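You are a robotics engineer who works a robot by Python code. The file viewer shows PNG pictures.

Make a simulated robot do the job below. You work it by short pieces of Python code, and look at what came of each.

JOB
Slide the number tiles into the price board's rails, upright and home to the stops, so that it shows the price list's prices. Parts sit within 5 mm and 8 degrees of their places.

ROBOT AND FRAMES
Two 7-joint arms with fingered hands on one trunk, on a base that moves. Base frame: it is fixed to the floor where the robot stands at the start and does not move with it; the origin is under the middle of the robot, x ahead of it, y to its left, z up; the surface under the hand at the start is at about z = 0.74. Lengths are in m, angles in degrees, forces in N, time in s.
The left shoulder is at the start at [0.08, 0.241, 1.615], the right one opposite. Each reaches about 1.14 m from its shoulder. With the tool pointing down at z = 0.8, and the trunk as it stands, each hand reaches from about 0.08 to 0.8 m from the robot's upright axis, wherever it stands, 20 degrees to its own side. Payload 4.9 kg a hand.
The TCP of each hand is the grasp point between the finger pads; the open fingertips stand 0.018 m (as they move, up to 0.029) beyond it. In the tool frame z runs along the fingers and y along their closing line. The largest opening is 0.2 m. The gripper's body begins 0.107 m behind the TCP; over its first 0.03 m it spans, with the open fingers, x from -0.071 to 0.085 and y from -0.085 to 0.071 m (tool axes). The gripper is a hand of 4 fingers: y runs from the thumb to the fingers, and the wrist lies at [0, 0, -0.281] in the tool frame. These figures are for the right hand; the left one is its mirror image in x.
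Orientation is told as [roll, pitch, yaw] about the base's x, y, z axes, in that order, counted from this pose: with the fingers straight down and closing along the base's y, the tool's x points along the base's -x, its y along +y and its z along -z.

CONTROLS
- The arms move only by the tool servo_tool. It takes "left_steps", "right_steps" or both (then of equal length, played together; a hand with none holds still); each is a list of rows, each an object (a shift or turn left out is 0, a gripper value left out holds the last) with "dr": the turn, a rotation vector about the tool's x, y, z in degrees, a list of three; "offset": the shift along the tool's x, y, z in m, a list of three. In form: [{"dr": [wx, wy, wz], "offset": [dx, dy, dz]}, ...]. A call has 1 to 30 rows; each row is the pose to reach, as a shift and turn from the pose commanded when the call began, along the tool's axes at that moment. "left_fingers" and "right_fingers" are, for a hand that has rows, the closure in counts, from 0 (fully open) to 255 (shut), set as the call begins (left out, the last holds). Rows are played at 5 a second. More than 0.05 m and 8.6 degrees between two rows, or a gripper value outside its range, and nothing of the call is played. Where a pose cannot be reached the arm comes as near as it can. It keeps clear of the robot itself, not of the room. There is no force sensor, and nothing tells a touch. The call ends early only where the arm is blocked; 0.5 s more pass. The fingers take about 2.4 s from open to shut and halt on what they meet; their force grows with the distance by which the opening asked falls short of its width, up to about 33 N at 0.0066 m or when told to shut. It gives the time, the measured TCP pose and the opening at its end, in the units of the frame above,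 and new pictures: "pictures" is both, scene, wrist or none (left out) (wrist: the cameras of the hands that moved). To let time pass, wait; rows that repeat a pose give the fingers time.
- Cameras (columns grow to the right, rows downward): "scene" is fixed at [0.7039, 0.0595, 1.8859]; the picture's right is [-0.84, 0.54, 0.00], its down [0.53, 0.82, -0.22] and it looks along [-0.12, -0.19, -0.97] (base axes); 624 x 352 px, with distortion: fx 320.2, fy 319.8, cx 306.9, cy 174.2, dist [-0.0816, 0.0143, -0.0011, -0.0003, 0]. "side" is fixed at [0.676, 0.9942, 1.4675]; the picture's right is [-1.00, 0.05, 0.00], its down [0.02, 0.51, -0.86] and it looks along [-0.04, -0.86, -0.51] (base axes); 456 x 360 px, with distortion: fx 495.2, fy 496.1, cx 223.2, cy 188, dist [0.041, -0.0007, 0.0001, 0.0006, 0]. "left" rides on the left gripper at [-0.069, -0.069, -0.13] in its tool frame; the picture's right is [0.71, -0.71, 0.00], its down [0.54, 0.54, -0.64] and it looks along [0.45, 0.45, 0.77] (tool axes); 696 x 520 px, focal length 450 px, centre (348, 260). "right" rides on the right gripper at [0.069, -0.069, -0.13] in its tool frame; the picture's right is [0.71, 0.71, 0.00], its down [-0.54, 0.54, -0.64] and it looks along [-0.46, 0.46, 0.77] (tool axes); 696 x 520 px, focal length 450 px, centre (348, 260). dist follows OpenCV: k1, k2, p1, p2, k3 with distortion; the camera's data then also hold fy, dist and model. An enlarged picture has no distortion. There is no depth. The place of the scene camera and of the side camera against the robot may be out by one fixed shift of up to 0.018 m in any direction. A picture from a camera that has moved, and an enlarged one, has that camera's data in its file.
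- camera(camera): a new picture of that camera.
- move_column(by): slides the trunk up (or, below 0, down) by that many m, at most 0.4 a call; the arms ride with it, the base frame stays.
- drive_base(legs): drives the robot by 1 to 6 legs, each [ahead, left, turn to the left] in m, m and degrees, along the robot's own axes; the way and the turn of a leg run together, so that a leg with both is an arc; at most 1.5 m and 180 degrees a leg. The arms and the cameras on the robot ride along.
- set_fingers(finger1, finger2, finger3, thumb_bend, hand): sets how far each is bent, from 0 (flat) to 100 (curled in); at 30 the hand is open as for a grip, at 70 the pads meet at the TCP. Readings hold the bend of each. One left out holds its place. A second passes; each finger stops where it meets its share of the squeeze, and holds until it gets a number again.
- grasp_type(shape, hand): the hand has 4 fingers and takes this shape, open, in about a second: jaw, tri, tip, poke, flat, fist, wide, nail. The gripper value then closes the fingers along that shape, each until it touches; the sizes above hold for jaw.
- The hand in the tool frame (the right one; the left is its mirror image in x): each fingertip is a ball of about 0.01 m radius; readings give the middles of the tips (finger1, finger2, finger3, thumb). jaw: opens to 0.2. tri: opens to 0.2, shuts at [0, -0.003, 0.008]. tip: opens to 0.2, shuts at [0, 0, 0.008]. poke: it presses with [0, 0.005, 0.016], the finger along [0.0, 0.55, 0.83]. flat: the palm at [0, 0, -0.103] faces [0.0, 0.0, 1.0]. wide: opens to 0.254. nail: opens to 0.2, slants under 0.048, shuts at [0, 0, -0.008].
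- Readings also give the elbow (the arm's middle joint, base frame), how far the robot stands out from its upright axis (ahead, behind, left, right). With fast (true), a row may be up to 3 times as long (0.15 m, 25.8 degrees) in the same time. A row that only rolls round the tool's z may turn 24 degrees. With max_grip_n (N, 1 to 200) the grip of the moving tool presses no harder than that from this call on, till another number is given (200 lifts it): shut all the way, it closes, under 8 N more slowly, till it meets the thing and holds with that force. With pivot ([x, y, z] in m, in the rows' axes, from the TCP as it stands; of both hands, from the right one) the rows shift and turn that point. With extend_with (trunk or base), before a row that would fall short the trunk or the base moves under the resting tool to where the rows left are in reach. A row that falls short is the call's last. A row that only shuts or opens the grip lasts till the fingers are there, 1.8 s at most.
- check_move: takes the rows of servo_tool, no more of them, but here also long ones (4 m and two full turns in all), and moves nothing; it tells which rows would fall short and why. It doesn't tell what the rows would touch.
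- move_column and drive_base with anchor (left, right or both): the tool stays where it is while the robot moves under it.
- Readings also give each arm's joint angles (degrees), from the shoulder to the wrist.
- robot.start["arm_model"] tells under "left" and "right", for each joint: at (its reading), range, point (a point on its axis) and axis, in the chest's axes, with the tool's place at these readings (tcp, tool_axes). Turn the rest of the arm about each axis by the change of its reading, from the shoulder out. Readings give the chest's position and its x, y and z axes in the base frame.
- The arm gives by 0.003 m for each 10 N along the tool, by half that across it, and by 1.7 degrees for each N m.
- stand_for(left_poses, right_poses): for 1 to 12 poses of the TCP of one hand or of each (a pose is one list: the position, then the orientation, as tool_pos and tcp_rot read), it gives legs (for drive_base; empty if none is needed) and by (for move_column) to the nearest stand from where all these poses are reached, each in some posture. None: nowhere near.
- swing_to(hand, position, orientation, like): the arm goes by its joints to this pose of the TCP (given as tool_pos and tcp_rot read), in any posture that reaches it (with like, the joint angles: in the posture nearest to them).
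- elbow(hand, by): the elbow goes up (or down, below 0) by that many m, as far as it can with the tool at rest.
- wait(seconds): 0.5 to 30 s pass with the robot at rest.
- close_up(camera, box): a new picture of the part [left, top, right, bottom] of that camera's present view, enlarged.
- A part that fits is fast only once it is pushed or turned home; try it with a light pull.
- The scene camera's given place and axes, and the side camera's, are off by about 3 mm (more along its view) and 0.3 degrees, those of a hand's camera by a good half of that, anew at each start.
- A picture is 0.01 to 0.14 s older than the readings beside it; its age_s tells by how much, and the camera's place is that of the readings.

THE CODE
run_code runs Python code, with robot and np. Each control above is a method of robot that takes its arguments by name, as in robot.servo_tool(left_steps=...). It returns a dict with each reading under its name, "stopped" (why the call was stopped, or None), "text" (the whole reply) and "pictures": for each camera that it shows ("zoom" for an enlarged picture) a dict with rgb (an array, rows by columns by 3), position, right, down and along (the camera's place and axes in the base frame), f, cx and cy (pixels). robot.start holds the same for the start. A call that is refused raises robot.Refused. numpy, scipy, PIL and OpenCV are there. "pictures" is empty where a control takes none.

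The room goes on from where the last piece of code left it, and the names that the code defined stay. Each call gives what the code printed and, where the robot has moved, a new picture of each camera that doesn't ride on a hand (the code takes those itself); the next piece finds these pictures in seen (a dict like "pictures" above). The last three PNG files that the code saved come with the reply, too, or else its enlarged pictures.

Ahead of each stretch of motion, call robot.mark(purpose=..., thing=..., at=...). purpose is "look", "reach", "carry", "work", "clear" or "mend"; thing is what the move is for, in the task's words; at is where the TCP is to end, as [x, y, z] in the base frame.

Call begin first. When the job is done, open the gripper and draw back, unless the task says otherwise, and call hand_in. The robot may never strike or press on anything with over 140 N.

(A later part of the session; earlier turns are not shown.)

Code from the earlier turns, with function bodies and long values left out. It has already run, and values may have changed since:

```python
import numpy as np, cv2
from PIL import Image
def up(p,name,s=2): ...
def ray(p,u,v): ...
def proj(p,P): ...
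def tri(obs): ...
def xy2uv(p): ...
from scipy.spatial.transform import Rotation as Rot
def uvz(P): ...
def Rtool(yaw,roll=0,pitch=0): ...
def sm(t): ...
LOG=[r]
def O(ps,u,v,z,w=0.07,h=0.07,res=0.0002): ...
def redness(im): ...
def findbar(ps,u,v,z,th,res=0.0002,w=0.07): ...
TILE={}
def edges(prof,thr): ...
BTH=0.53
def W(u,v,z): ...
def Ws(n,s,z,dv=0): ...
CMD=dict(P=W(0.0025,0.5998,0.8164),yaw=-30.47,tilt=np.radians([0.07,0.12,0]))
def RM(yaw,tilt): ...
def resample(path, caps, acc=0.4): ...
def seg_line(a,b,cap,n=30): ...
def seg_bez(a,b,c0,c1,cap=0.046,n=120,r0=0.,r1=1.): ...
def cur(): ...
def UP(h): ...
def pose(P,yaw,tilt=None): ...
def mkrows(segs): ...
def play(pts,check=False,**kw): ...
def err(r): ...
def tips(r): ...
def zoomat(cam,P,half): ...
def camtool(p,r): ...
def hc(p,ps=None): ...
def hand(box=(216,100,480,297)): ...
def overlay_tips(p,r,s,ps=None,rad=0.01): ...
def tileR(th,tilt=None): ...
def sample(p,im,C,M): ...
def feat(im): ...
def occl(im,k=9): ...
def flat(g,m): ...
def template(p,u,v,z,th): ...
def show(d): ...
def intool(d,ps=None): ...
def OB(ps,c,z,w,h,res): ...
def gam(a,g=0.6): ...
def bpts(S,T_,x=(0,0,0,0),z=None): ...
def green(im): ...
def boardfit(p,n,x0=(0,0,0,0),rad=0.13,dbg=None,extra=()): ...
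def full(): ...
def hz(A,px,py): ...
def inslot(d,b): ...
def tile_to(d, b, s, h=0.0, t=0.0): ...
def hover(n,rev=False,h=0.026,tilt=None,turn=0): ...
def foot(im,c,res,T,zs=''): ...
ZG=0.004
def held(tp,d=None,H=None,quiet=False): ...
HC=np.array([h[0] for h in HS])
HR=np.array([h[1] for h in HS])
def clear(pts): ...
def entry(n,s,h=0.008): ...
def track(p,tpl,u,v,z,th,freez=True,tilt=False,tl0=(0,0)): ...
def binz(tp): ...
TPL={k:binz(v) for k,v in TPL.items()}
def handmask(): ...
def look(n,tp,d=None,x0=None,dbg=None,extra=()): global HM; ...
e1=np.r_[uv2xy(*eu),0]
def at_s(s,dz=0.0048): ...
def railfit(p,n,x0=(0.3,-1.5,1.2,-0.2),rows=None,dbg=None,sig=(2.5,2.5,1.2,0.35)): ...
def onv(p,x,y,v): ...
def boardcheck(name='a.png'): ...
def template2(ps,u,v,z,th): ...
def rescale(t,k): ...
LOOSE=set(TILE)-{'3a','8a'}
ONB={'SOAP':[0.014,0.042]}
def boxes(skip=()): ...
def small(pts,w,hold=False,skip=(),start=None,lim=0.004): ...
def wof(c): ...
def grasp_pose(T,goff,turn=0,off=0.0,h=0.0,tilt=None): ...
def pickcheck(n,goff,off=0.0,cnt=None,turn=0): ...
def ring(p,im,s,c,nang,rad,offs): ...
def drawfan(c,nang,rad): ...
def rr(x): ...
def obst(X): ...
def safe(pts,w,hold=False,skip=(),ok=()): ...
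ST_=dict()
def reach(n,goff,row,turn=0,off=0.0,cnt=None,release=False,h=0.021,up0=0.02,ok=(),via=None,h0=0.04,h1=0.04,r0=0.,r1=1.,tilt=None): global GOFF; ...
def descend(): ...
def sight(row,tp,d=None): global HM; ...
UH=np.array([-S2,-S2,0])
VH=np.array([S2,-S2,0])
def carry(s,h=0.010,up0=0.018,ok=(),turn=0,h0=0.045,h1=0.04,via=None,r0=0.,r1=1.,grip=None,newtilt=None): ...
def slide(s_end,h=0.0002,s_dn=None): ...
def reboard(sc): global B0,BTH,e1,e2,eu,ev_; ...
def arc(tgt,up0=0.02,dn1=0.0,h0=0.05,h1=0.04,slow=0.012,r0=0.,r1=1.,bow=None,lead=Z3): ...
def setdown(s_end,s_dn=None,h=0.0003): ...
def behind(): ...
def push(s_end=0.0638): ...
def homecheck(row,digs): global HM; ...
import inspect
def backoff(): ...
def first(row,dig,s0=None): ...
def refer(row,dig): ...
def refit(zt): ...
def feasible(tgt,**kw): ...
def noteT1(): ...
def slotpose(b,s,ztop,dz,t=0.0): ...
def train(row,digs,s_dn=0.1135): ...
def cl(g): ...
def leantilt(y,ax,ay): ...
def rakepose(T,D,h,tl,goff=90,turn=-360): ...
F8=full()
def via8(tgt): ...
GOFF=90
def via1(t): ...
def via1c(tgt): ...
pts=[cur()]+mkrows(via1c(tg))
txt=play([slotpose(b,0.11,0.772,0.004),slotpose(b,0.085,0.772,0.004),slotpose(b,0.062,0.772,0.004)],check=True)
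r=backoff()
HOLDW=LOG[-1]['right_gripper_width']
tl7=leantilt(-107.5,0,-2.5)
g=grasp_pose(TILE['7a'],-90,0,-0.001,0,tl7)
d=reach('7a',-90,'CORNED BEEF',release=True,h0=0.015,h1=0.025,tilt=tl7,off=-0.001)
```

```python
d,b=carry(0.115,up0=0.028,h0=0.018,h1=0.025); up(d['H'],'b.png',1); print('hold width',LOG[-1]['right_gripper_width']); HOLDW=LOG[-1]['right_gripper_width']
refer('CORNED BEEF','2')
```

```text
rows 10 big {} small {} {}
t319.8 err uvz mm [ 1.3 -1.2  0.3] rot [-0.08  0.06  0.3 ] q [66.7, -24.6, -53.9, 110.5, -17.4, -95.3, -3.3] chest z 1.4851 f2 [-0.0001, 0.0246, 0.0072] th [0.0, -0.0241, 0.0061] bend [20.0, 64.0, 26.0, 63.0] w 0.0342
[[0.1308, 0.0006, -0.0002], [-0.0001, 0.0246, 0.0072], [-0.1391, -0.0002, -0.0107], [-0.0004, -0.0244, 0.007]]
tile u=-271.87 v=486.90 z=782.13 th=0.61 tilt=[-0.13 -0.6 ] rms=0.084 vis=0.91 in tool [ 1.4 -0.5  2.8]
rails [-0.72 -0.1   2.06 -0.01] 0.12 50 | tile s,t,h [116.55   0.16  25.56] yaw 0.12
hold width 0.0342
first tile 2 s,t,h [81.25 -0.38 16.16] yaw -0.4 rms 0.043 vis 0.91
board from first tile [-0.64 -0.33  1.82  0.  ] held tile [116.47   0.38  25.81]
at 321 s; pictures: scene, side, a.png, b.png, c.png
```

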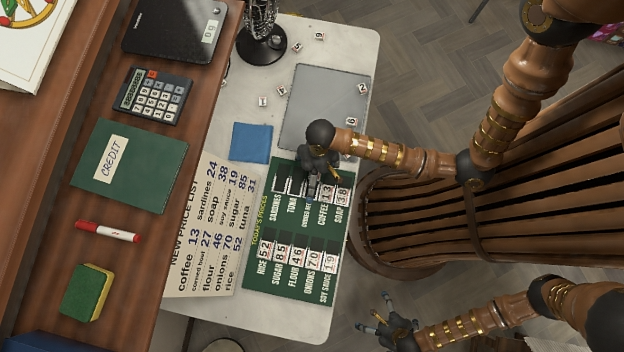

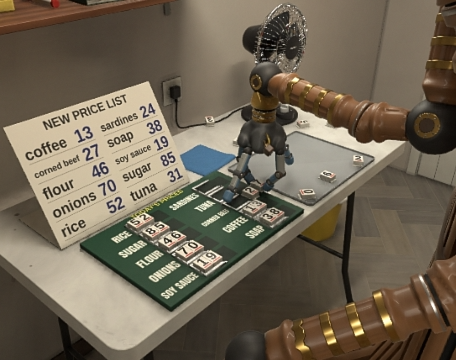

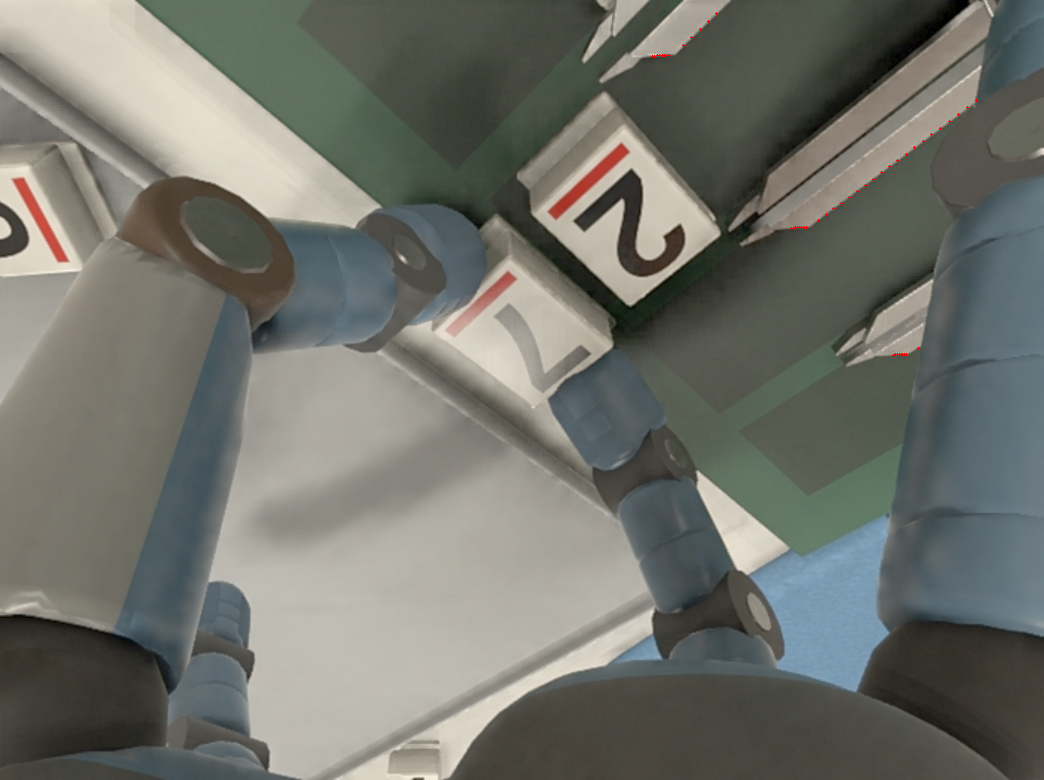

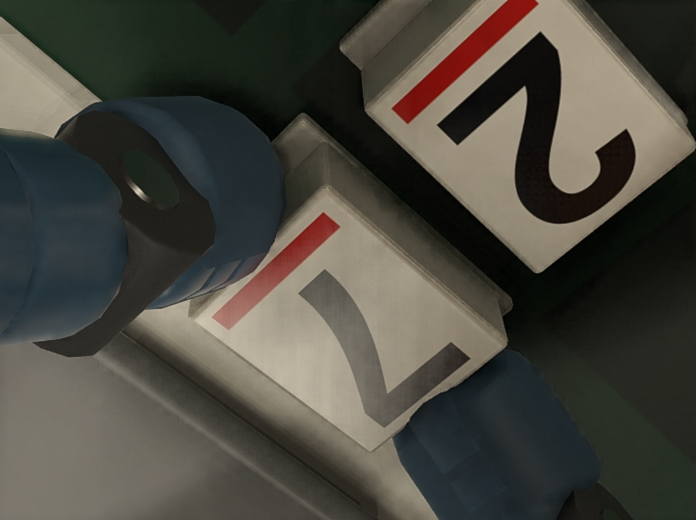

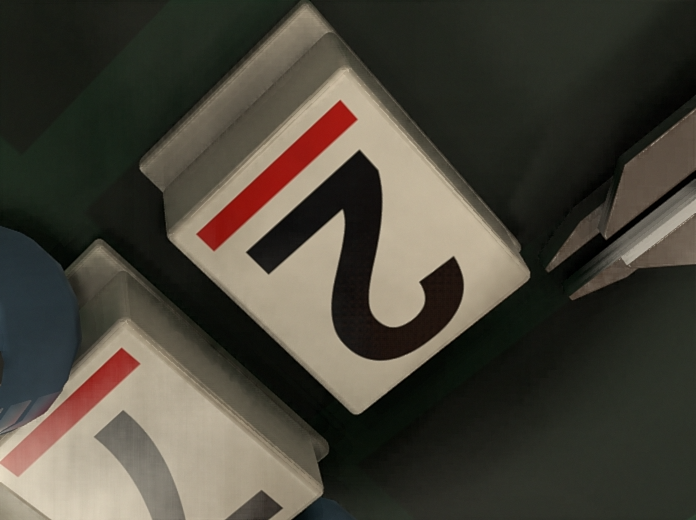

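```python
assert HOLDW<0.0375
train('CORNED BEEF','27',s_dn=0.1125); print('elbow',uvz(np.array(LOG[-1]['right_elbow'])))
```

```text
t322.3 err uvz mm [-0.8 -0.5  1.1] rot [-0.23  0.2  -0.09] q [67.8, -25.0, -58.4, 107.4, -18.9, -93.3, 1.1] chest z 1.4852 f2 [-0.0001, 0.0246, 0.0072] th [-0.0004, -0.0244, 0.007] bend [13.0, 64.0, 8.0, 63.0] w 0.1203
tile u=-306.73 v=486.30 z=773.03 th=0.49 tilt=[-0.23 -0.07] rms=0.088 vis=0.91 in tool [ 1.2 -0.4  2.8]
rails [ 0.87 -1.12  1.68  0.11] 0.17 109 | tile s,t,h [80.11  0.88 16.85] yaw -0.12
first tile 2 s,t,h [5.206e+01 1.000e-02 1.676e+01] yaw 0.1 rms 0.042 vis 0.91
refit [ 0.86 -1.34  1.95  0.04] 0.18 109 tile [80.13  1.11 16.58] -0.04
t324.4 err uvz mm [-0.5  0.4  0. ] rot [-0.14  0.14 -0.1 ] q [66.3, -24.5, -55.5, 108.6, -20.0, -94.0, -0.6] chest z 1.4851 f2 [0.0001, 0.0316, 0.0079] th [-0.0002, -0.0325, 0.008] bend [0.0, 61.0, 0.0, 61.0] w 0.0467
tile u=-307.44 v=485.68 z=773.59 th=0.52 tilt=[-0.59  0.36] rms=0.072 vis=0.91 in tool [31.7  0.5  3.9]
rails [-0.03 -1.67  2.23  0.06] 0.11 55 | tile s,t,h [80.3   0.82 16.86] yaw -0.04
refit [ 0.06 -2.01  2.63  0.01] 0.12 55 tile [80.21  1.16 16.46] 0.0
t327.7 err uvz mm [0.9 0.6 0.4] rot [-0.21  0.21 -0.1 ] q [67.8, -24.9, -62.1, 106.1, -22.0, -93.7, 4.7] chest z 1.4847 [[0.1452, -0.0001, -0.013], [-0.0006, 0.0127, 0.0075], [-0.1458, 0.0002, -0.0125], [0.0, -0.0129, 0.0081]]
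rails [-1.09 -1.51  1.95  0.22] 0.21 93
2 s,t,h [14.53  0.24 16.71] yaw -0.2 rms 0.044
7 s,t,h [42.32 -0.26 17.73] yaw -0.6 rms 0.092
elbow [-0.2732  0.0778  1.0707]
at 328 s; pictures: scene, side, b.png, c.png, a.png
```

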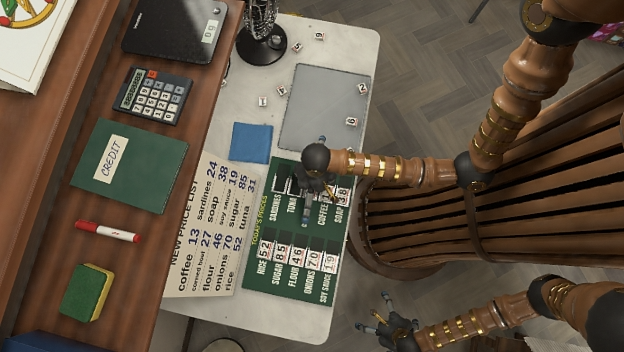

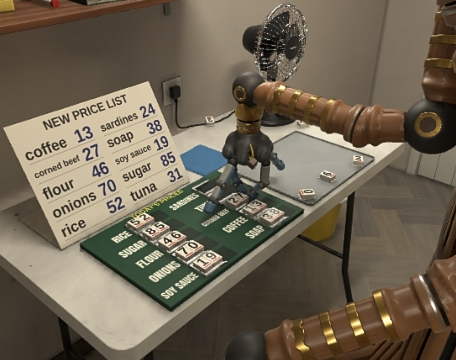

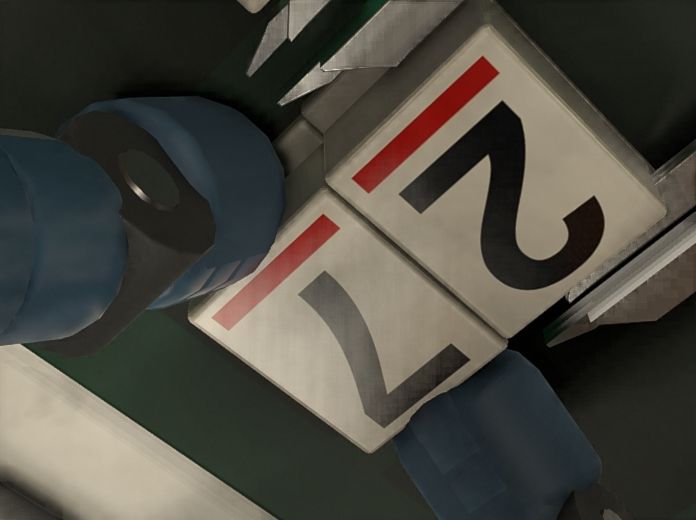

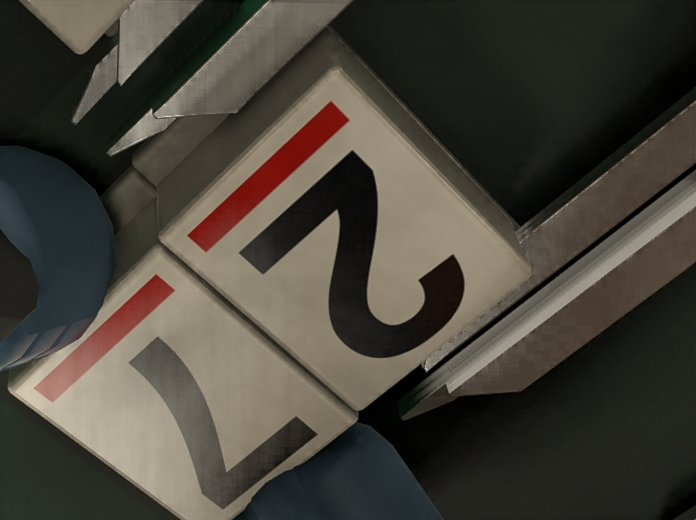

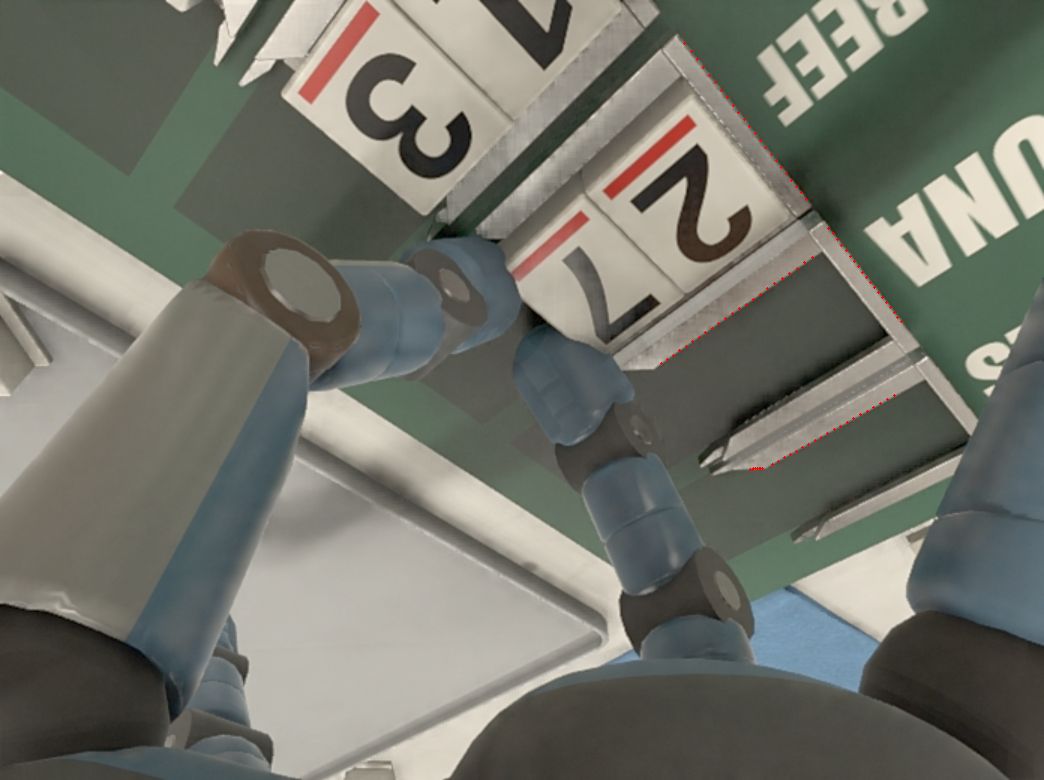

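```python
sz=zoomat('side',W(-0.02,0.92,0.80),70); up(sz,'a.png',2)
g=cv2.GaussianBlur(np.asarray(sz['rgb']).astype(np.float32).mean(2),(0,0),1.0)
cord=[]
for px in [(513,700),(522,650),(532,600),(539,540),(534,495),(520,465),(490,452),(450,447),(400,448),(350,443),(300,435),(262,434)]:
    dr=ray(F8,px[0]/1.5,px[1]/1.5); dr=dr[1] if isinstance(dr,tuple) else dr; dr=dr/np.linalg.norm(dr); L=np.linspace(0.12,0.30,361); P=F8['position']+L[:,None]*dr
    q=proj(sz,P).astype(np.float32); val=cv2.remap(g,q[None,:,0],q[None,:,1],cv2.INTER_LINEAR,borderValue=255)[0]; ok=(np.array([uvz(p)[1] for p in P])<1.0)&(P[:,2]>0.74); val[~ok]=255
    m=val<val.min()+6; j=int(np.median(np.where(m)[0])); cord.append(P[j]); print(px,uvz(P[j]),round(float(val.min())),'span mm',m.sum()*0.5)
```

```text
(513, 700) [-0.1039  0.9863  0.8217] 13 span mm 10.5
(522, 650) [-0.106   0.9865  0.8061] 12 span mm 10.5
(532, 600) [-0.109   0.9859  0.7893] 12 span mm 10.5
(539, 540) [-0.1121  0.9827  0.7681] 15 span mm 10.0
(534, 495) [-0.1115  0.9774  0.7518] 22 span mm 8.0
(520, 465) [-0.1089  0.9686  0.7439] 23 span mm 4.5
(490, 452) [-0.1009  0.9589  0.7437] 24 span mm 6.5
(450, 447) [-0.0889  0.9504  0.7454] 25 span mm 7.0
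(400, 448) [-0.0707  0.9463  0.7445] 25 span mm 7.0
(350, 443) [-0.0532  0.9398  0.7429] 24 span mm 6.5
(300, 435) [-0.0389  0.9294  0.7442] 24 span mm 5.5
(262, 434) [-0.0265  0.9242  0.7449] 23 span mm 10.0
at 328 s; pictures: a.png
```

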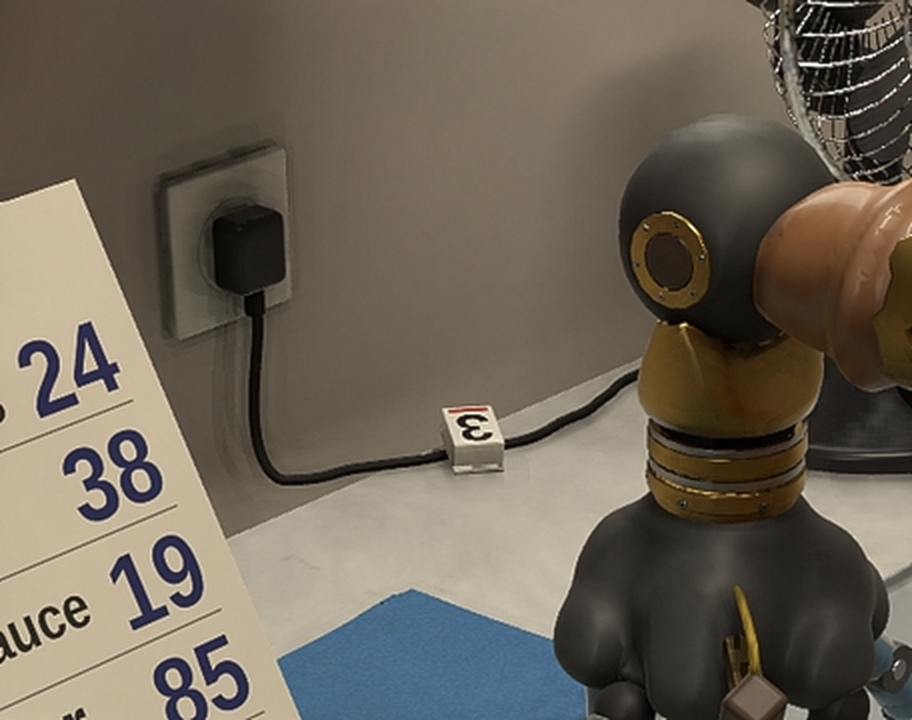

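```python
X,e=tri([(F8,411/1.5,741/1.5),(sz,291/2,298/2)]); print('plate corner',uvz(X),e)
cord=np.array(cord); cd=np.concatenate([np.linspace(cord[i],cord[i+1],8) for i in range(len(cord)-1)]+[np.linspace(cord[0],cord[0]+UP(0.035),8)])
def M3(d): 
    t=np.radians(np.r_[d['tilt'],0]); return tileR(d['th'],t)
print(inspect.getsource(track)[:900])
def pose3(d,delta,ay,h=0.0,zg=ZG):
    M=M3(d); n=M[:,2]; y=-45+d['th']+90-360+delta; Rt=Rtool(y); ys=Rt[:,1]
    ax=np.arctan2(-n@ys,n[2]); lean=-ys*ax+Rt[:,0]*np.radians(ay); tl=np.cross([0,0,1],lean); zz=-RM(y,tl)[:,2]
    return pose(W(d['u'],d['v'],d['z'])+zz*(zg+h),y,tl)
T3=dict(u=-0.0128,v=0.9145,z=0.7612,th=145.8,tilt=np.array([-11.4,-2.0])); print('normal',uvz(M3(T3)[:,2]))
for delta in (6,9,12,15):
    for ay in (2,4,6):
        g=pose3(T3,delta,ay); X=g[0]+HC@RM(g[1],g[2]).T; dc=(np.linalg.norm(X[:,None]-cd[None],axis=2).min(1)-HR-0.003)
        print(delta,ay,round(g[1],1),cl(g),'cord',(dc[:8].min()*1000).round(1),'tips',uvz(X[0]),uvz(X[1]))
```

```text
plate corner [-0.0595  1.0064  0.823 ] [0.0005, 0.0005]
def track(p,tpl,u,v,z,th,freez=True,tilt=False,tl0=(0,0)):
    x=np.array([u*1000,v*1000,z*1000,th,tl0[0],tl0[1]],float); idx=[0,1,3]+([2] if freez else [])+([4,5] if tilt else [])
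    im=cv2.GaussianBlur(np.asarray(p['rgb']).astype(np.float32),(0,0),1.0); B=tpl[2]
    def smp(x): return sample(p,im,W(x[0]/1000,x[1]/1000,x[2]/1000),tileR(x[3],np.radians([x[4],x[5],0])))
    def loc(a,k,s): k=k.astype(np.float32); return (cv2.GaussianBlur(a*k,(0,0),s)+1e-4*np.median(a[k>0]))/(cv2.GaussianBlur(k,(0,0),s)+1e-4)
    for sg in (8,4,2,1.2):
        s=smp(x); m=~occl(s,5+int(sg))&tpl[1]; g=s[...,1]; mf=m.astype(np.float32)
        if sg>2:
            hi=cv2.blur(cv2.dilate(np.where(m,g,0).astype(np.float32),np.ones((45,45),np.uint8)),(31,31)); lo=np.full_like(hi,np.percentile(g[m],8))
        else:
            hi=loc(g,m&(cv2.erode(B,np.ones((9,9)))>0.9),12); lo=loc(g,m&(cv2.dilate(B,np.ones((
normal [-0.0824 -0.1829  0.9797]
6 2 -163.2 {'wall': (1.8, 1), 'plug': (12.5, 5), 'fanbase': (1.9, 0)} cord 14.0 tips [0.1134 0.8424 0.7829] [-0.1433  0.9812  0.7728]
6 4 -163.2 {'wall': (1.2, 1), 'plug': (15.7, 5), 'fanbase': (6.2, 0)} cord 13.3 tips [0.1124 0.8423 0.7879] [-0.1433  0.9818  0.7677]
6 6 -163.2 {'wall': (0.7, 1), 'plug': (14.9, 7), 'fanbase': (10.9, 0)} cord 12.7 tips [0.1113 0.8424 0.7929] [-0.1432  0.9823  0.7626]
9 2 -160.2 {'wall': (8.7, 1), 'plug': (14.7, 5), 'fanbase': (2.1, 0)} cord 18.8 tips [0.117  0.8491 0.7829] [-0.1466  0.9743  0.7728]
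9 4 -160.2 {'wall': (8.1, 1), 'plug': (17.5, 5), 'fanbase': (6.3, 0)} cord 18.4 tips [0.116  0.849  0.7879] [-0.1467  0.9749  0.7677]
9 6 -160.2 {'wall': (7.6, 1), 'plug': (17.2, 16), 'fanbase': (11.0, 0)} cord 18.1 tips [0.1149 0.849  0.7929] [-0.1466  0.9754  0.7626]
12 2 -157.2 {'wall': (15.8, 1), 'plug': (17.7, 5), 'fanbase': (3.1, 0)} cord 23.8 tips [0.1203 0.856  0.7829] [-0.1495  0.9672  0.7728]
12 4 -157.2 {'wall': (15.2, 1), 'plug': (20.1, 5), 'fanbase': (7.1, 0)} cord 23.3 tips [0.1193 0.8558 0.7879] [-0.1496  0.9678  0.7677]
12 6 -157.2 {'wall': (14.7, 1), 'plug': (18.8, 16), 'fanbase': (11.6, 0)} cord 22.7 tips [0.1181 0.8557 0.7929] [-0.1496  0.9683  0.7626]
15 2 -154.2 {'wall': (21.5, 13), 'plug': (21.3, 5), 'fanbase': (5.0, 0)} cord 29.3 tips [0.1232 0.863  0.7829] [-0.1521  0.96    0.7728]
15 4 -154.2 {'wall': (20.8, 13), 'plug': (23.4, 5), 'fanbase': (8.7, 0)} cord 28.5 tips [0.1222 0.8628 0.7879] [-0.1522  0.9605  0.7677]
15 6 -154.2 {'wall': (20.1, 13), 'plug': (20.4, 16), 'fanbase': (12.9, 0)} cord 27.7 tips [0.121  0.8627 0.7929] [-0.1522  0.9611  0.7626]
at 328 s; pictures: none, as the robot has not moved
```

```python
def pose3(d,delta,ay,h=0.0,zg=0.0048,less=2.0):
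    M=M3(d); n=M[:,2]; y=-45+d['th']+90-360+delta; Rt=Rtool(y); ys=Rt[:,1]
    ax=np.arctan2(-n@ys,n[2])-np.radians(less); lean=-ys*ax+Rt[:,0]*np.radians(ay); tl=np.cross([0,0,1],lean); zz=-RM(y,tl)[:,2]
    return pose(W(d['u'],d['v'],d['z'])+zz*(zg+h),y,tl)
hv=pose3(T3,9,5,h=0.022); g=pose3(T3,9,5)
a=cur(); back=pose(a[0]+e1*0.004+UP(0.016),a[1]); sv=dict(CMD); CMD.update(P=back[0])
def via3(t): return seg_bez(cur(),t,UP(0.08)+UH*0.16+VH*0.04,UP(0.07)-VH*0.13-UH*0.06)
p1=mkrows(via3(hv)); print(len(p1),clear(p1),small(p1[2:],wof(200),start=p1[1],lim=0.008))
CMD.update(P=g[0],yaw=g[1],tilt=g[2]); svG=GOFF; GOFF=90
tg=entry('TUNA',0.087,0.012); ntl=np.cross([0,0,1],Rtool(tg[1]+9)[:,0]*np.radians(1.5)); tg=pose(tg[0],tg[1]+9,ntl)
def via3c(tgt):
    a=cur(); zz=-RM(a[1],a[2])[:,2]; a1=(a[0]+zz*0.018,a[1],a[2]); b1=(tgt[0]+UP(0.004),tgt[1],tgt[2])
    return seg_line(a,a1,0.012)+seg_bez(a1,b1,UP(0.075)-VH*0.20-UH*0.10,UP(0.055)+UH*0.10-VH*0.06,r0=0.0,r1=1.0)+seg_line(b1,tgt,0.012)
p2=[cur()]+mkrows(via3c(tg)); print(len(p2),clear(p2),small(p2[4:],wof(215),True,skip=('3c',),start=p2[3],lim=0.008))
for p in p2[::3]: print(uvz(p[0]),round(p[1]))
CMD.update(sv); GOFF=svG
print(play([back]+p1[1::2]+[hv,g]+p2[3::2]+[tg],check=True)[:400])
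```

```text
15 {'wall': (0.01, 15), 'plug': (0.001, 15), 'fanbase': (0.03, 15), 'cage': (0.037, 12), 'shelf': (0.022, 9)} {'3c': (7.7, 'th', 13)}
33 {'sign': (0.048, 24), 'wall': (0.008, 1), 'plug': (0.004, 3), 'fanbase': (0.009, 1), 'cage': (0.041, 6), 'shelf': (0.034, 11)} {}
[-0.0135  0.914   0.7659] -160
[-0.0267  0.8907  0.7912] -159
[-0.0726  0.7951  0.8176] -139
[-0.101   0.7362  0.8281] -115
[-0.1241  0.6906  0.8335] -92
[-0.1452  0.6519  0.8358] -68
[-0.1656  0.6183  0.8357] -44
[-0.1863  0.5887  0.8336] -20
[-0.2087  0.5632  0.829 ] 4
[-0.2352  0.5427  0.8208] 27
[-0.2763  0.5344  0.8032] 51
every row is in reach
right fingertips at the last pose, as now bent (base frame): [[0.512, -0.29, 0.796], [0.586, -0.164, 0.78], [0.681, -0.053, 0.804], [0.607, -0.179, 0.779]]
at 328 s; pictures: scene, side
```

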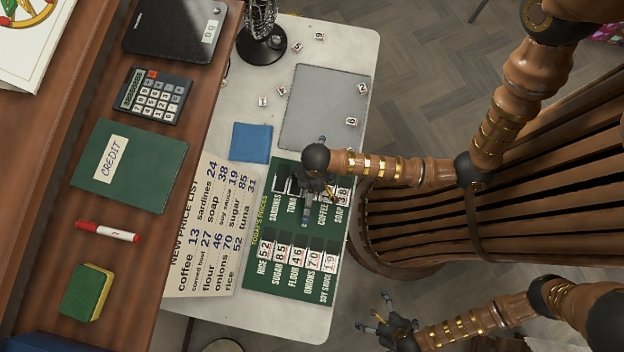

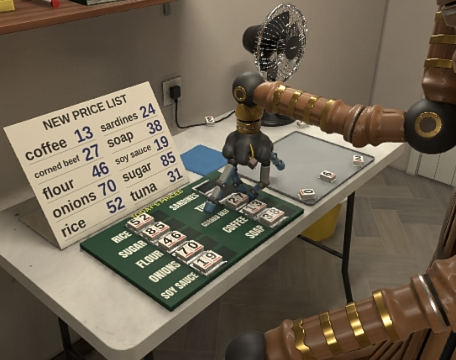

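```python
pz=zoomat('side',W(-0.10,0.99,0.86),26); up(pz,'a.png',2)
def onplane(p,x,y,n,c):
    o,d=ray(p,x,y); return o+d*(c-o@n)/(d@n)
im=cv2.resize(gam(np.asarray(pz['rgb']),0.5),None,fx=2,fy=2,interpolation=cv2.INTER_CUBIC)
def drawbox(u0,u1,v0,v1,z0,z1,col):
    import itertools
    V=list(itertools.product((u0,u1),(v0,v1),(z0,z1)))
    for A in V:
        for B in V:
            if sum(x!=y for x,y in zip(A,B))==1:
                a_,b_=proj(pz,W(*A))*2,proj(pz,W(*B))*2; cv2.line(im,tuple(int(x) for x in a_),tuple(int(x) for x in b_),col,1)
drawbox(-0.1455,-0.0595,1.0064,1.014,0.823,0.909,(255,0,0)); drawbox(-0.121,-0.085,0.973,1.0064,0.846,0.886,(0,255,0)); Image.fromarray(im).save('a.png')
```

```text
at 328 s; pictures: a.png
```

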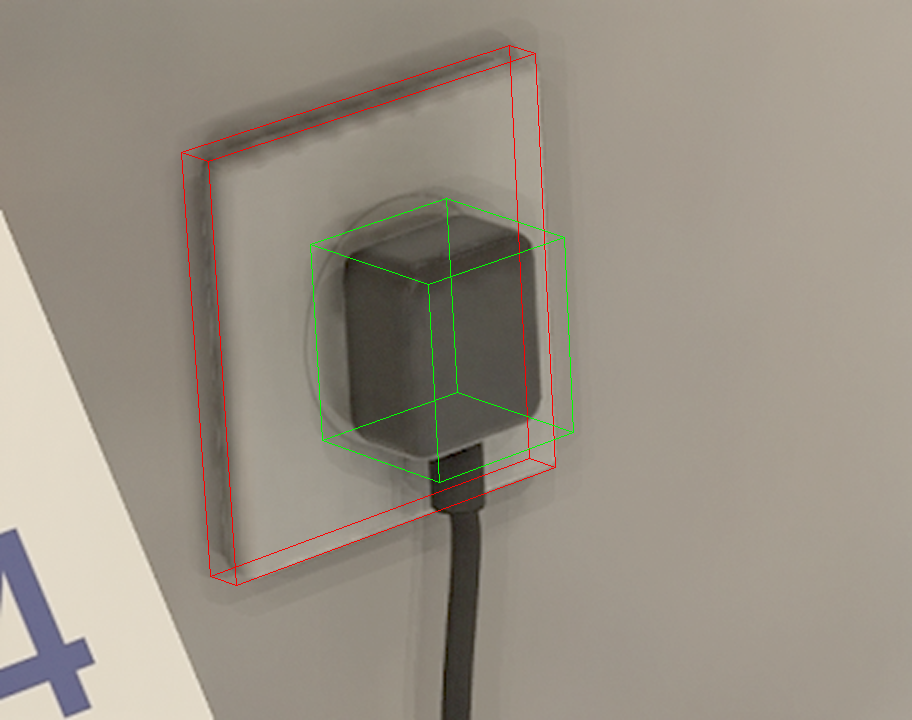

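```python
src=inspect.getsource(obst)
old=src[src.index("    o['plug']"):src.index("    cyl=")]
src=src.replace(old,"    o['plug']=np.minimum(sd(np.c_[abs(u+0.103)-0.018,0.974-v,abs(z-0.866)-0.02]),sd(np.c_[abs(u+0.1025)-0.044,1.003-v,abs(z-0.866)-0.044]))\n"); exec(src); WALL=1.006
hv=pose3(T3,8,5,h=0.022); g=pose3(T3,8,5); print(cl(hv),cl(g))
X=g[0]+HC@RM(g[1],g[2]).T; print('cord',((np.linalg.norm(X[:,None]-cd[None],axis=2).min(1)-HR-0.003)[:8].min()*1000).round(1))
def via3(t): return seg_bez(cur(),t,UP(0.065)+UH*0.17+VH*0.04,UP(0.065)-VH*0.12-UH*0.05)
a=cur(); back=pose(a[0]+e1*0.004+UP(0.016),a[1]); sv=dict(CMD); CMD.update(P=back[0]); p1=mkrows(via3(hv)); c1=clear(p1); s1=small(p1[2:],wof(200),start=p1[1],lim=0.008); CMD.update(sv); print(len(p1),c1,s1)
assert all(v[0]>0.011 for v in c1.values()) and all(v[0]>2 for v in s1.values())
r=backoff(); pts=mkrows(via3(hv)); txt=play(pts,check=True); print(txt[:60]); assert 'fall short' not in txt
robot.mark(purpose='reach',thing='number tile 3 for TUNA',at=list(g[0]))
r=play(pts,right_fingers=199); GOFF=90; ST_.update(n='3c',goff=90,turn=-360,off=0.0,cnt=199,row='TUNA',tilt=hv[2]); print(err(r),tips(r),r['right_fingertips'],uvz(np.array(r['right_elbow'])))
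d=held(TPL['3'],dict(T3)); ST_['d']=d; up(d['H'],'b.png',1)
F3=full(); Image.fromarray(cv2.resize(gam(np.asarray(F3['rgb'])),None,fx=1.5,fy=1.5)).save('a.png')
up(zoomat('side',W(-0.02,0.91,0.82),66),'c.png',2)
```

```text
{'wall': (16.7, 1), 'plug': (8.1, 5), 'fanbase': (29.5, 0)} {'wall': (14.3, 1), 'plug': (15.5, 5), 'fanbase': (9.4, 0)}
cord 16.1
15 {'wall': (0.017, 15), 'plug': (0.008, 15), 'fanbase': (0.03, 15), 'cage': (0.037, 12), 'shelf': (0.027, 9)} {'3c': (7.8, 'th', 13)}
Traceback (most recent call last):
  File "code138", line 9, in <module>
    assert all(v[0]>0.011 for v in c1.values()) and all(v[0]>2 for v in s1.values())
           ^^^^^^^^^^^^^^^^^^^^^^^^^^^^^^^^^^^^^^^^^^^^^^^^^^^^^^^^^^^^^^^^^^^^^^^^^
AssertionError
at 328 s; pictures: none, as the robot has not moved
```

```python
DL=10; hv=pose3(T3,DL,5,h=0.021); hv=pose(hv[0]-VH*0.002,hv[1],hv[2]); g=pose3(T3,DL,5); print(cl(hv),cl(g))
a=cur(); back=pose(a[0]+e1*0.004+UP(0.016),a[1]); sv=dict(CMD); CMD.update(P=back[0]); p1=mkrows(via3(hv)); c1=clear(p1); s1=small(p1[2:],wof(200),start=p1[1],lim=0.008); CMD.update(sv); print(len(p1),c1,s1)
assert all(v[0]>0.011 for v in c1.values()) and all(v[0]>2 for v in s1.values())
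r=backoff(); pts=mkrows(via3(hv)); txt=play(pts,check=True); print(txt[:60]); assert 'fall short' not in txt
robot.mark(purpose='reach',thing='number tile 3 for TUNA',at=list(g[0]))
r=play(pts,right_fingers=199); GOFF=90; ST_.update(n='3c',goff=90,turn=-360,off=0.0,cnt=199,row='TUNA',tilt=hv[2]); print(err(r),tips(r),r['right_fingertips'],uvz(np.array(r['right_elbow'])))
d=held(TPL['3'],dict(T3)); ST_['d']=d; up(d['H'],'b.png',1)
F3=full(); Image.fromarray(cv2.resize(gam(np.asarray(F3['rgb'])),None,fx=1.5,fy=1.5)).save('a.png')
up(zoomat('side',W(-0.02,0.91,0.82),66),'c.png',2)
```

```text
{'wall': (23.4, 1), 'plug': (13.9, 5), 'fanbase': (28.3, 0)} {'wall': (19.0, 1), 'plug': (18.1, 5), 'fanbase': (9.6, 0)}
15 {'wall': (0.023, 15), 'plug': (0.014, 15), 'fanbase': (0.028, 15), 'cage': (0.036, 12), 'shelf': (0.028, 9)} {'3c': (6.5, 'f2', 13)}
every row is in reach
right fingertips at the last pose, as 
t332.6 err uvz mm [ 1.3  1.7 -0.8] rot [ 0.03 -0.07  0.02] q [34.5, 48.4, -52.0, 35.8, 27.7, -69.1, 36.0] chest z 1.4849 f2 [0.0004, 0.0319, 0.008] th [0.0001, -0.0321, 0.0087] bend [0.0, 61.0, 0.0, 61.0] w 0.0442 [[0.1459, -0.0008, -0.0129], [0.0004, 0.0319, 0.008], [-0.146, -0.0006, -0.0141], [0.0001, -0.0321, 0.0087]] [-0.0211  0.49    1.2067]
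tile u=-16.19 v=911.87 z=761.57 th=145.71 tilt=[-11.11  -2.16] rms=0.050 vis=0.96 in tool [ 2.8 -1.9 24.9]
at 333 s; pictures: scene, side, b.png, a.png, c.png
```

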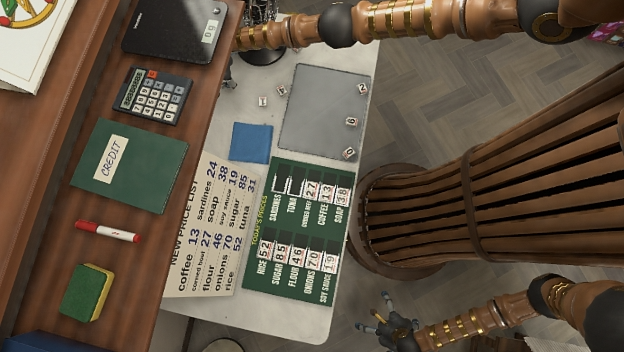

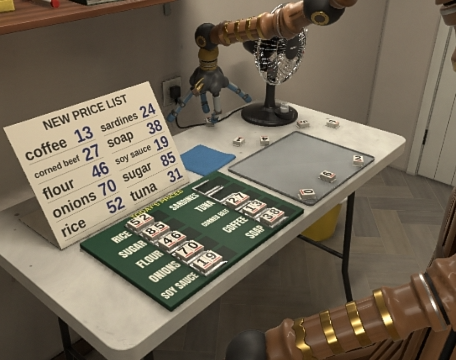

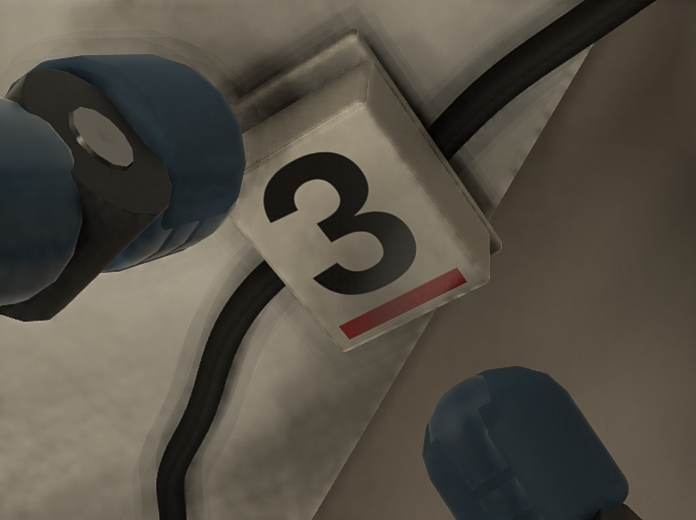

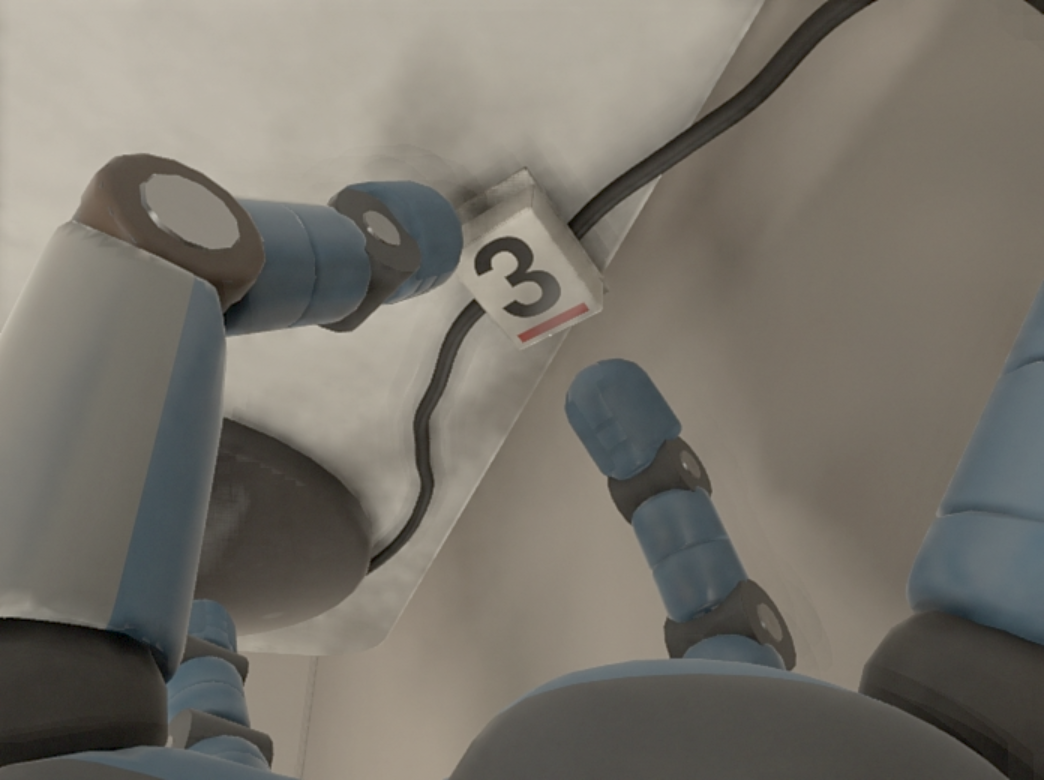

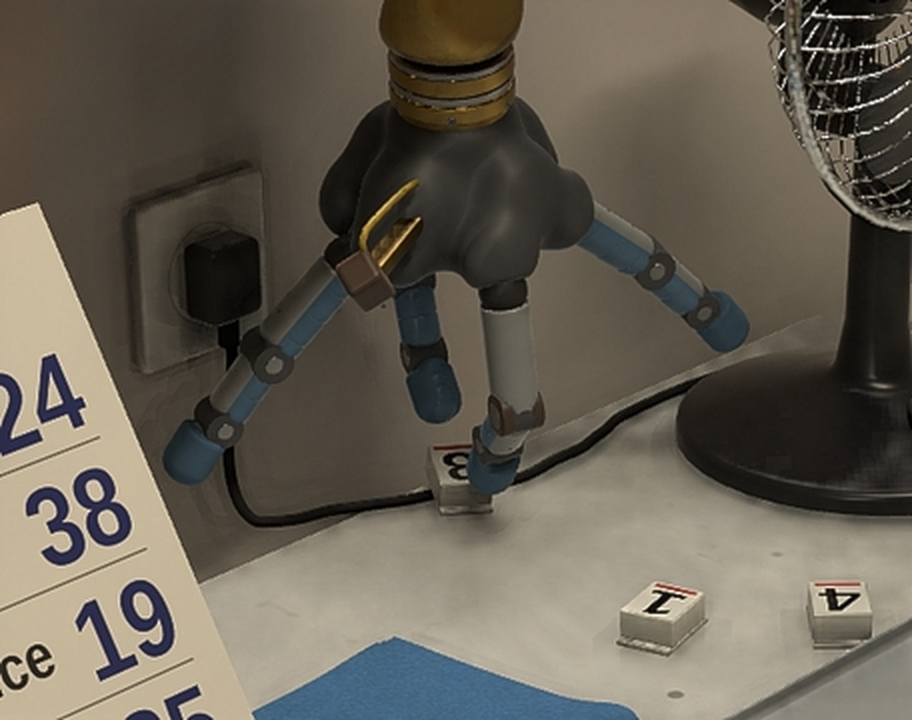

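```python
d=ST_['d']; Tm=dict(d); Tm['u']=0.7*d['u']+0.3*T3['u']; Tm['v']=0.7*d['v']+0.3*T3['v']; Tm['z']=0.7*d['z']+0.3*T3['z']
g=pose3(Tm,DL,5,zg=0.0046); print(cl(g))
r=play(mkrows(seg_line(cur(),g,0.007))); print(err(r),tips(r))
d=held(TPL['3'],d); ST_['d']=d; up(d['H'],'b.png',1); up(zoomat('side',W(-0.02,0.91,0.80),66),'c.png',2)
```

```text
{'wall': (20.5, 1), 'plug': (19.0, 5), 'fanbase': (10.3, 0)}
t334.5 err uvz mm [-2.2  0.9 -0.3] rot [-0.22 -0.16  0.12] q [30.4, 50.3, -50.5, 26.7, 29.2, -63.8, 34.2] chest z 1.4849 f2 [0.0004, 0.0319, 0.008] th [0.0001, -0.0321, 0.0087] bend [0.0, 61.0, 0.0, 61.0] w 0.0442
tile u=-13.92 v=912.18 z=761.42 th=145.56 tilt=[-10.92  -2.11] rms=0.046 vis=0.97 in tool [-1.3  0.1  4.8]
at 335 s; pictures: scene, side, b.png, c.png
```

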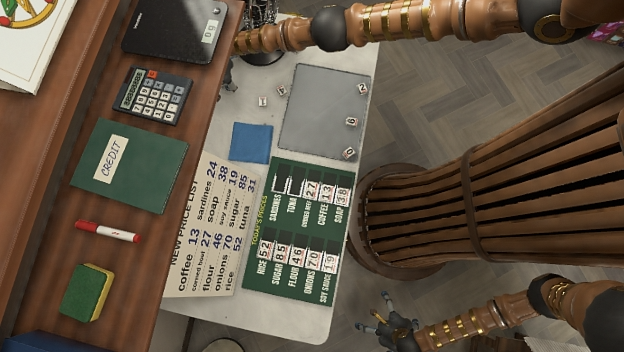

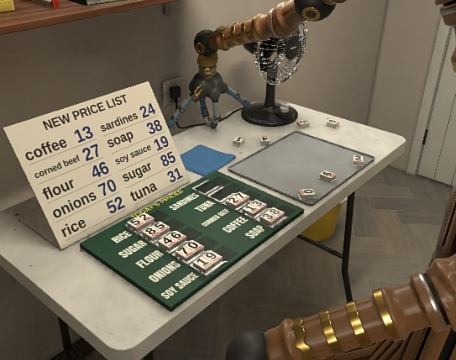

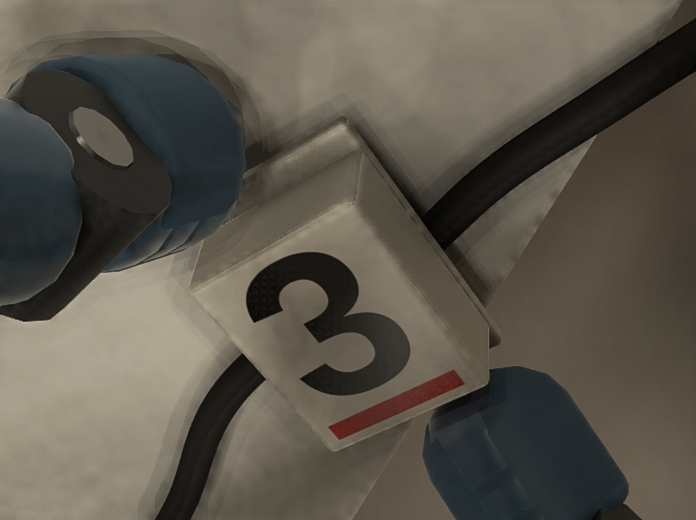

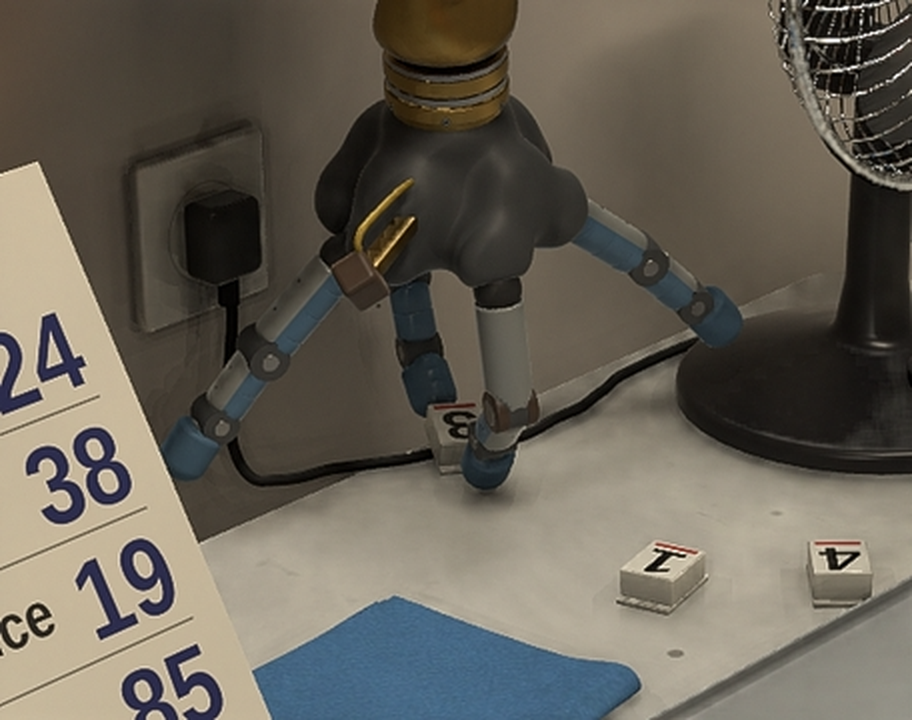

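```python
a=cur(); zz=-RM(a[1],a[2])[:,2]; a1=pose(a[0]+zz*0.018-VH*0.004,a[1],a[2])
robot.mark(purpose='carry',thing='number tile 3 to the TUNA rails',at=list(entry('TUNA',0.085,0)[0]))
r=play([a,a]+mkrows(seg_line(a,a1,0.010)),right_fingers=215); print(err(r),tips(r)); LOOSE.discard('3c')
d0=ST_['d']; C=W(d0['u'],d0['v'],d0['z'])+(a1[0]-a[0]); uv=xy2uv(C)
d=held(TPL['3'],dict(u=uv[0],v=uv[1],z=C[2]+0.0005,th=d0['th'],tilt=d0['tilt'])); ST_['d']=d; up(d['H'],'b.png',1)
Rrel=RM(CMD['yaw'],CMD['tilt']).T@M3(d); Rwant=tileR(BTH)@Rrel.T
# hand orientation that puts the tile level and square to the slot
zt=Rwant[:,2]; axv=np.cross([0,0,-1],zt); tlw=axv/np.linalg.norm(axv)*np.arcsin(np.linalg.norm(axv)); Ry=Rot.from_rotvec(-tlw).as_matrix()@Rwant; yw=np.degrees(np.arctan2(-Ry[0,1],Ry[1,1]))
print('yaw',yw,'tilt deg uv',np.degrees(xy2uv(tlw)),np.abs(RM(yw,tlw)-Rwant).max())
```

```text
t336.4 err uvz mm [ 0.4 -0.8  0.8] rot [-0.12 -0.13  0.11] q [35.3, 47.3, -51.8, 38.0, 26.7, -70.1, 36.4] chest z 1.4849 f2 [0.0002, 0.0262, 0.0063] th [-0.0002, -0.0244, 0.0069] bend [19.0, 64.0, 24.0, 63.0] w 0.0352
tile u=-17.04 v=905.95 z=780.81 th=149.05 tilt=[-8.59 -1.29] rms=0.050 vis=0.97 in tool [-1.1 -0.1  3. ]
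yaw 52.56135513714871 tilt deg uv [-1.30937206  5.13894911] 3.3306690738754696e-16
at 336 s; pictures: scene, side, b.png
```

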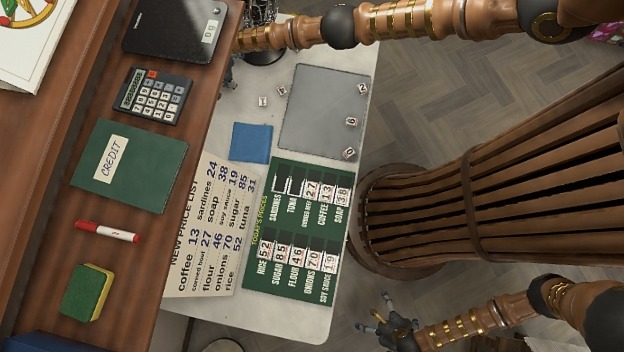

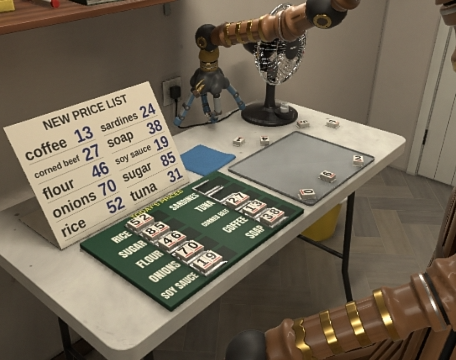

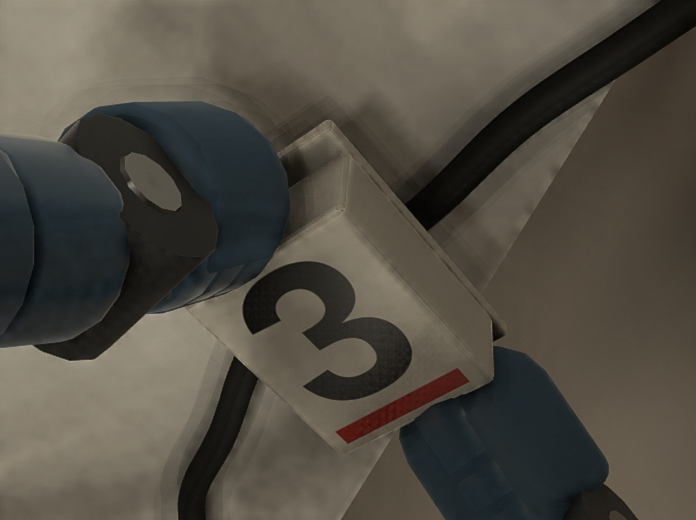

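```python
tg=entry('TUNA',0.086,0.011); tg=pose(tg[0],yw,tlw)
def via3c(tgt):
    a=cur(); b1=(tgt[0]+UP(0.004),tgt[1],tgt[2])
    return seg_bez(a,b1,UP(0.075)-VH*0.21-UH*0.10,UP(0.055)+UH*0.10-VH*0.07,r0=0.0,r1=1.0)+seg_line(b1,tgt,0.012)
pts=mkrows(via3c(tg)); c1=clear(pts); s1=small(pts,wof(215),True,lim=0.008); txt=play(pts[:30],check=True); print(len(pts),c1,s1,txt[:300])
assert len(pts)<=30 and 'fall short' not in txt and all(v[0]>0.012 for v in c1.values()) and all(v[0]>2 for v in s1.values())
r=play(pts); print(err(r),tips(r)); HOLDW=r['right_gripper_width']
r=robot.set_fingers(finger1=0,finger3=0,hand='right'); print(r['right_fingertips'])
C=CMD['P']+RM(CMD['yaw'],CMD['tilt'])@np.array([-0.0011,0,0.003]); uv=xy2uv(C)
d,b=sight('TUNA',TPL['3'],dict(u=uv[0],v=uv[1],z=C[2],th=BTH)); up(d['H'],'b.png',1)
```

```text
30 {'wall': (0.031, 1), 'plug': (0.021, 1), 'fanbase': (0.027, 1), 'cage': (0.042, 4), 'shelf': (0.035, 8)} {} every row is in reach
right fingertips at the last pose, as now bent (base frame): [[0.522, -0.269, 0.772], [0.576, -0.156, 0.779], [0.67, -0.077, 0.792], [0.617, -0.185, 0.779]]
t343.5 err uvz mm [-1.3  0.2  0.5] rot [ 0.13  0.12 -0.22] q [58.7, 51.6, -118.9, 102.8, 47.6, -71.9, -113.7] chest z 1.4841 f2 [0.0002, 0.025, 0.0065] th [-0.0006, -0.0252, 0.0072] bend [16.0, 64.0, 26.0, 63.0] w 0.0347
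[[0.14, -0.0001, -0.0078], [0.0009, 0.0249, 0.0068], [-0.1389, -0.0008, -0.0094], [-0.0006, -0.0252, 0.0072]]
tile u=-302.87 v=543.93 z=782.52 th=0.82 tilt=[-0.73 -0.52] rms=0.037 vis=0.97 in tool [-1.6 -0.8  3.5]
rails [0.06 0.9  0.71 0.21] 0.26 21 | tile s,t,h [85.27  0.19 27.31] yaw 0.1
at 345 s; pictures: scene, side, a.png, b.png
```

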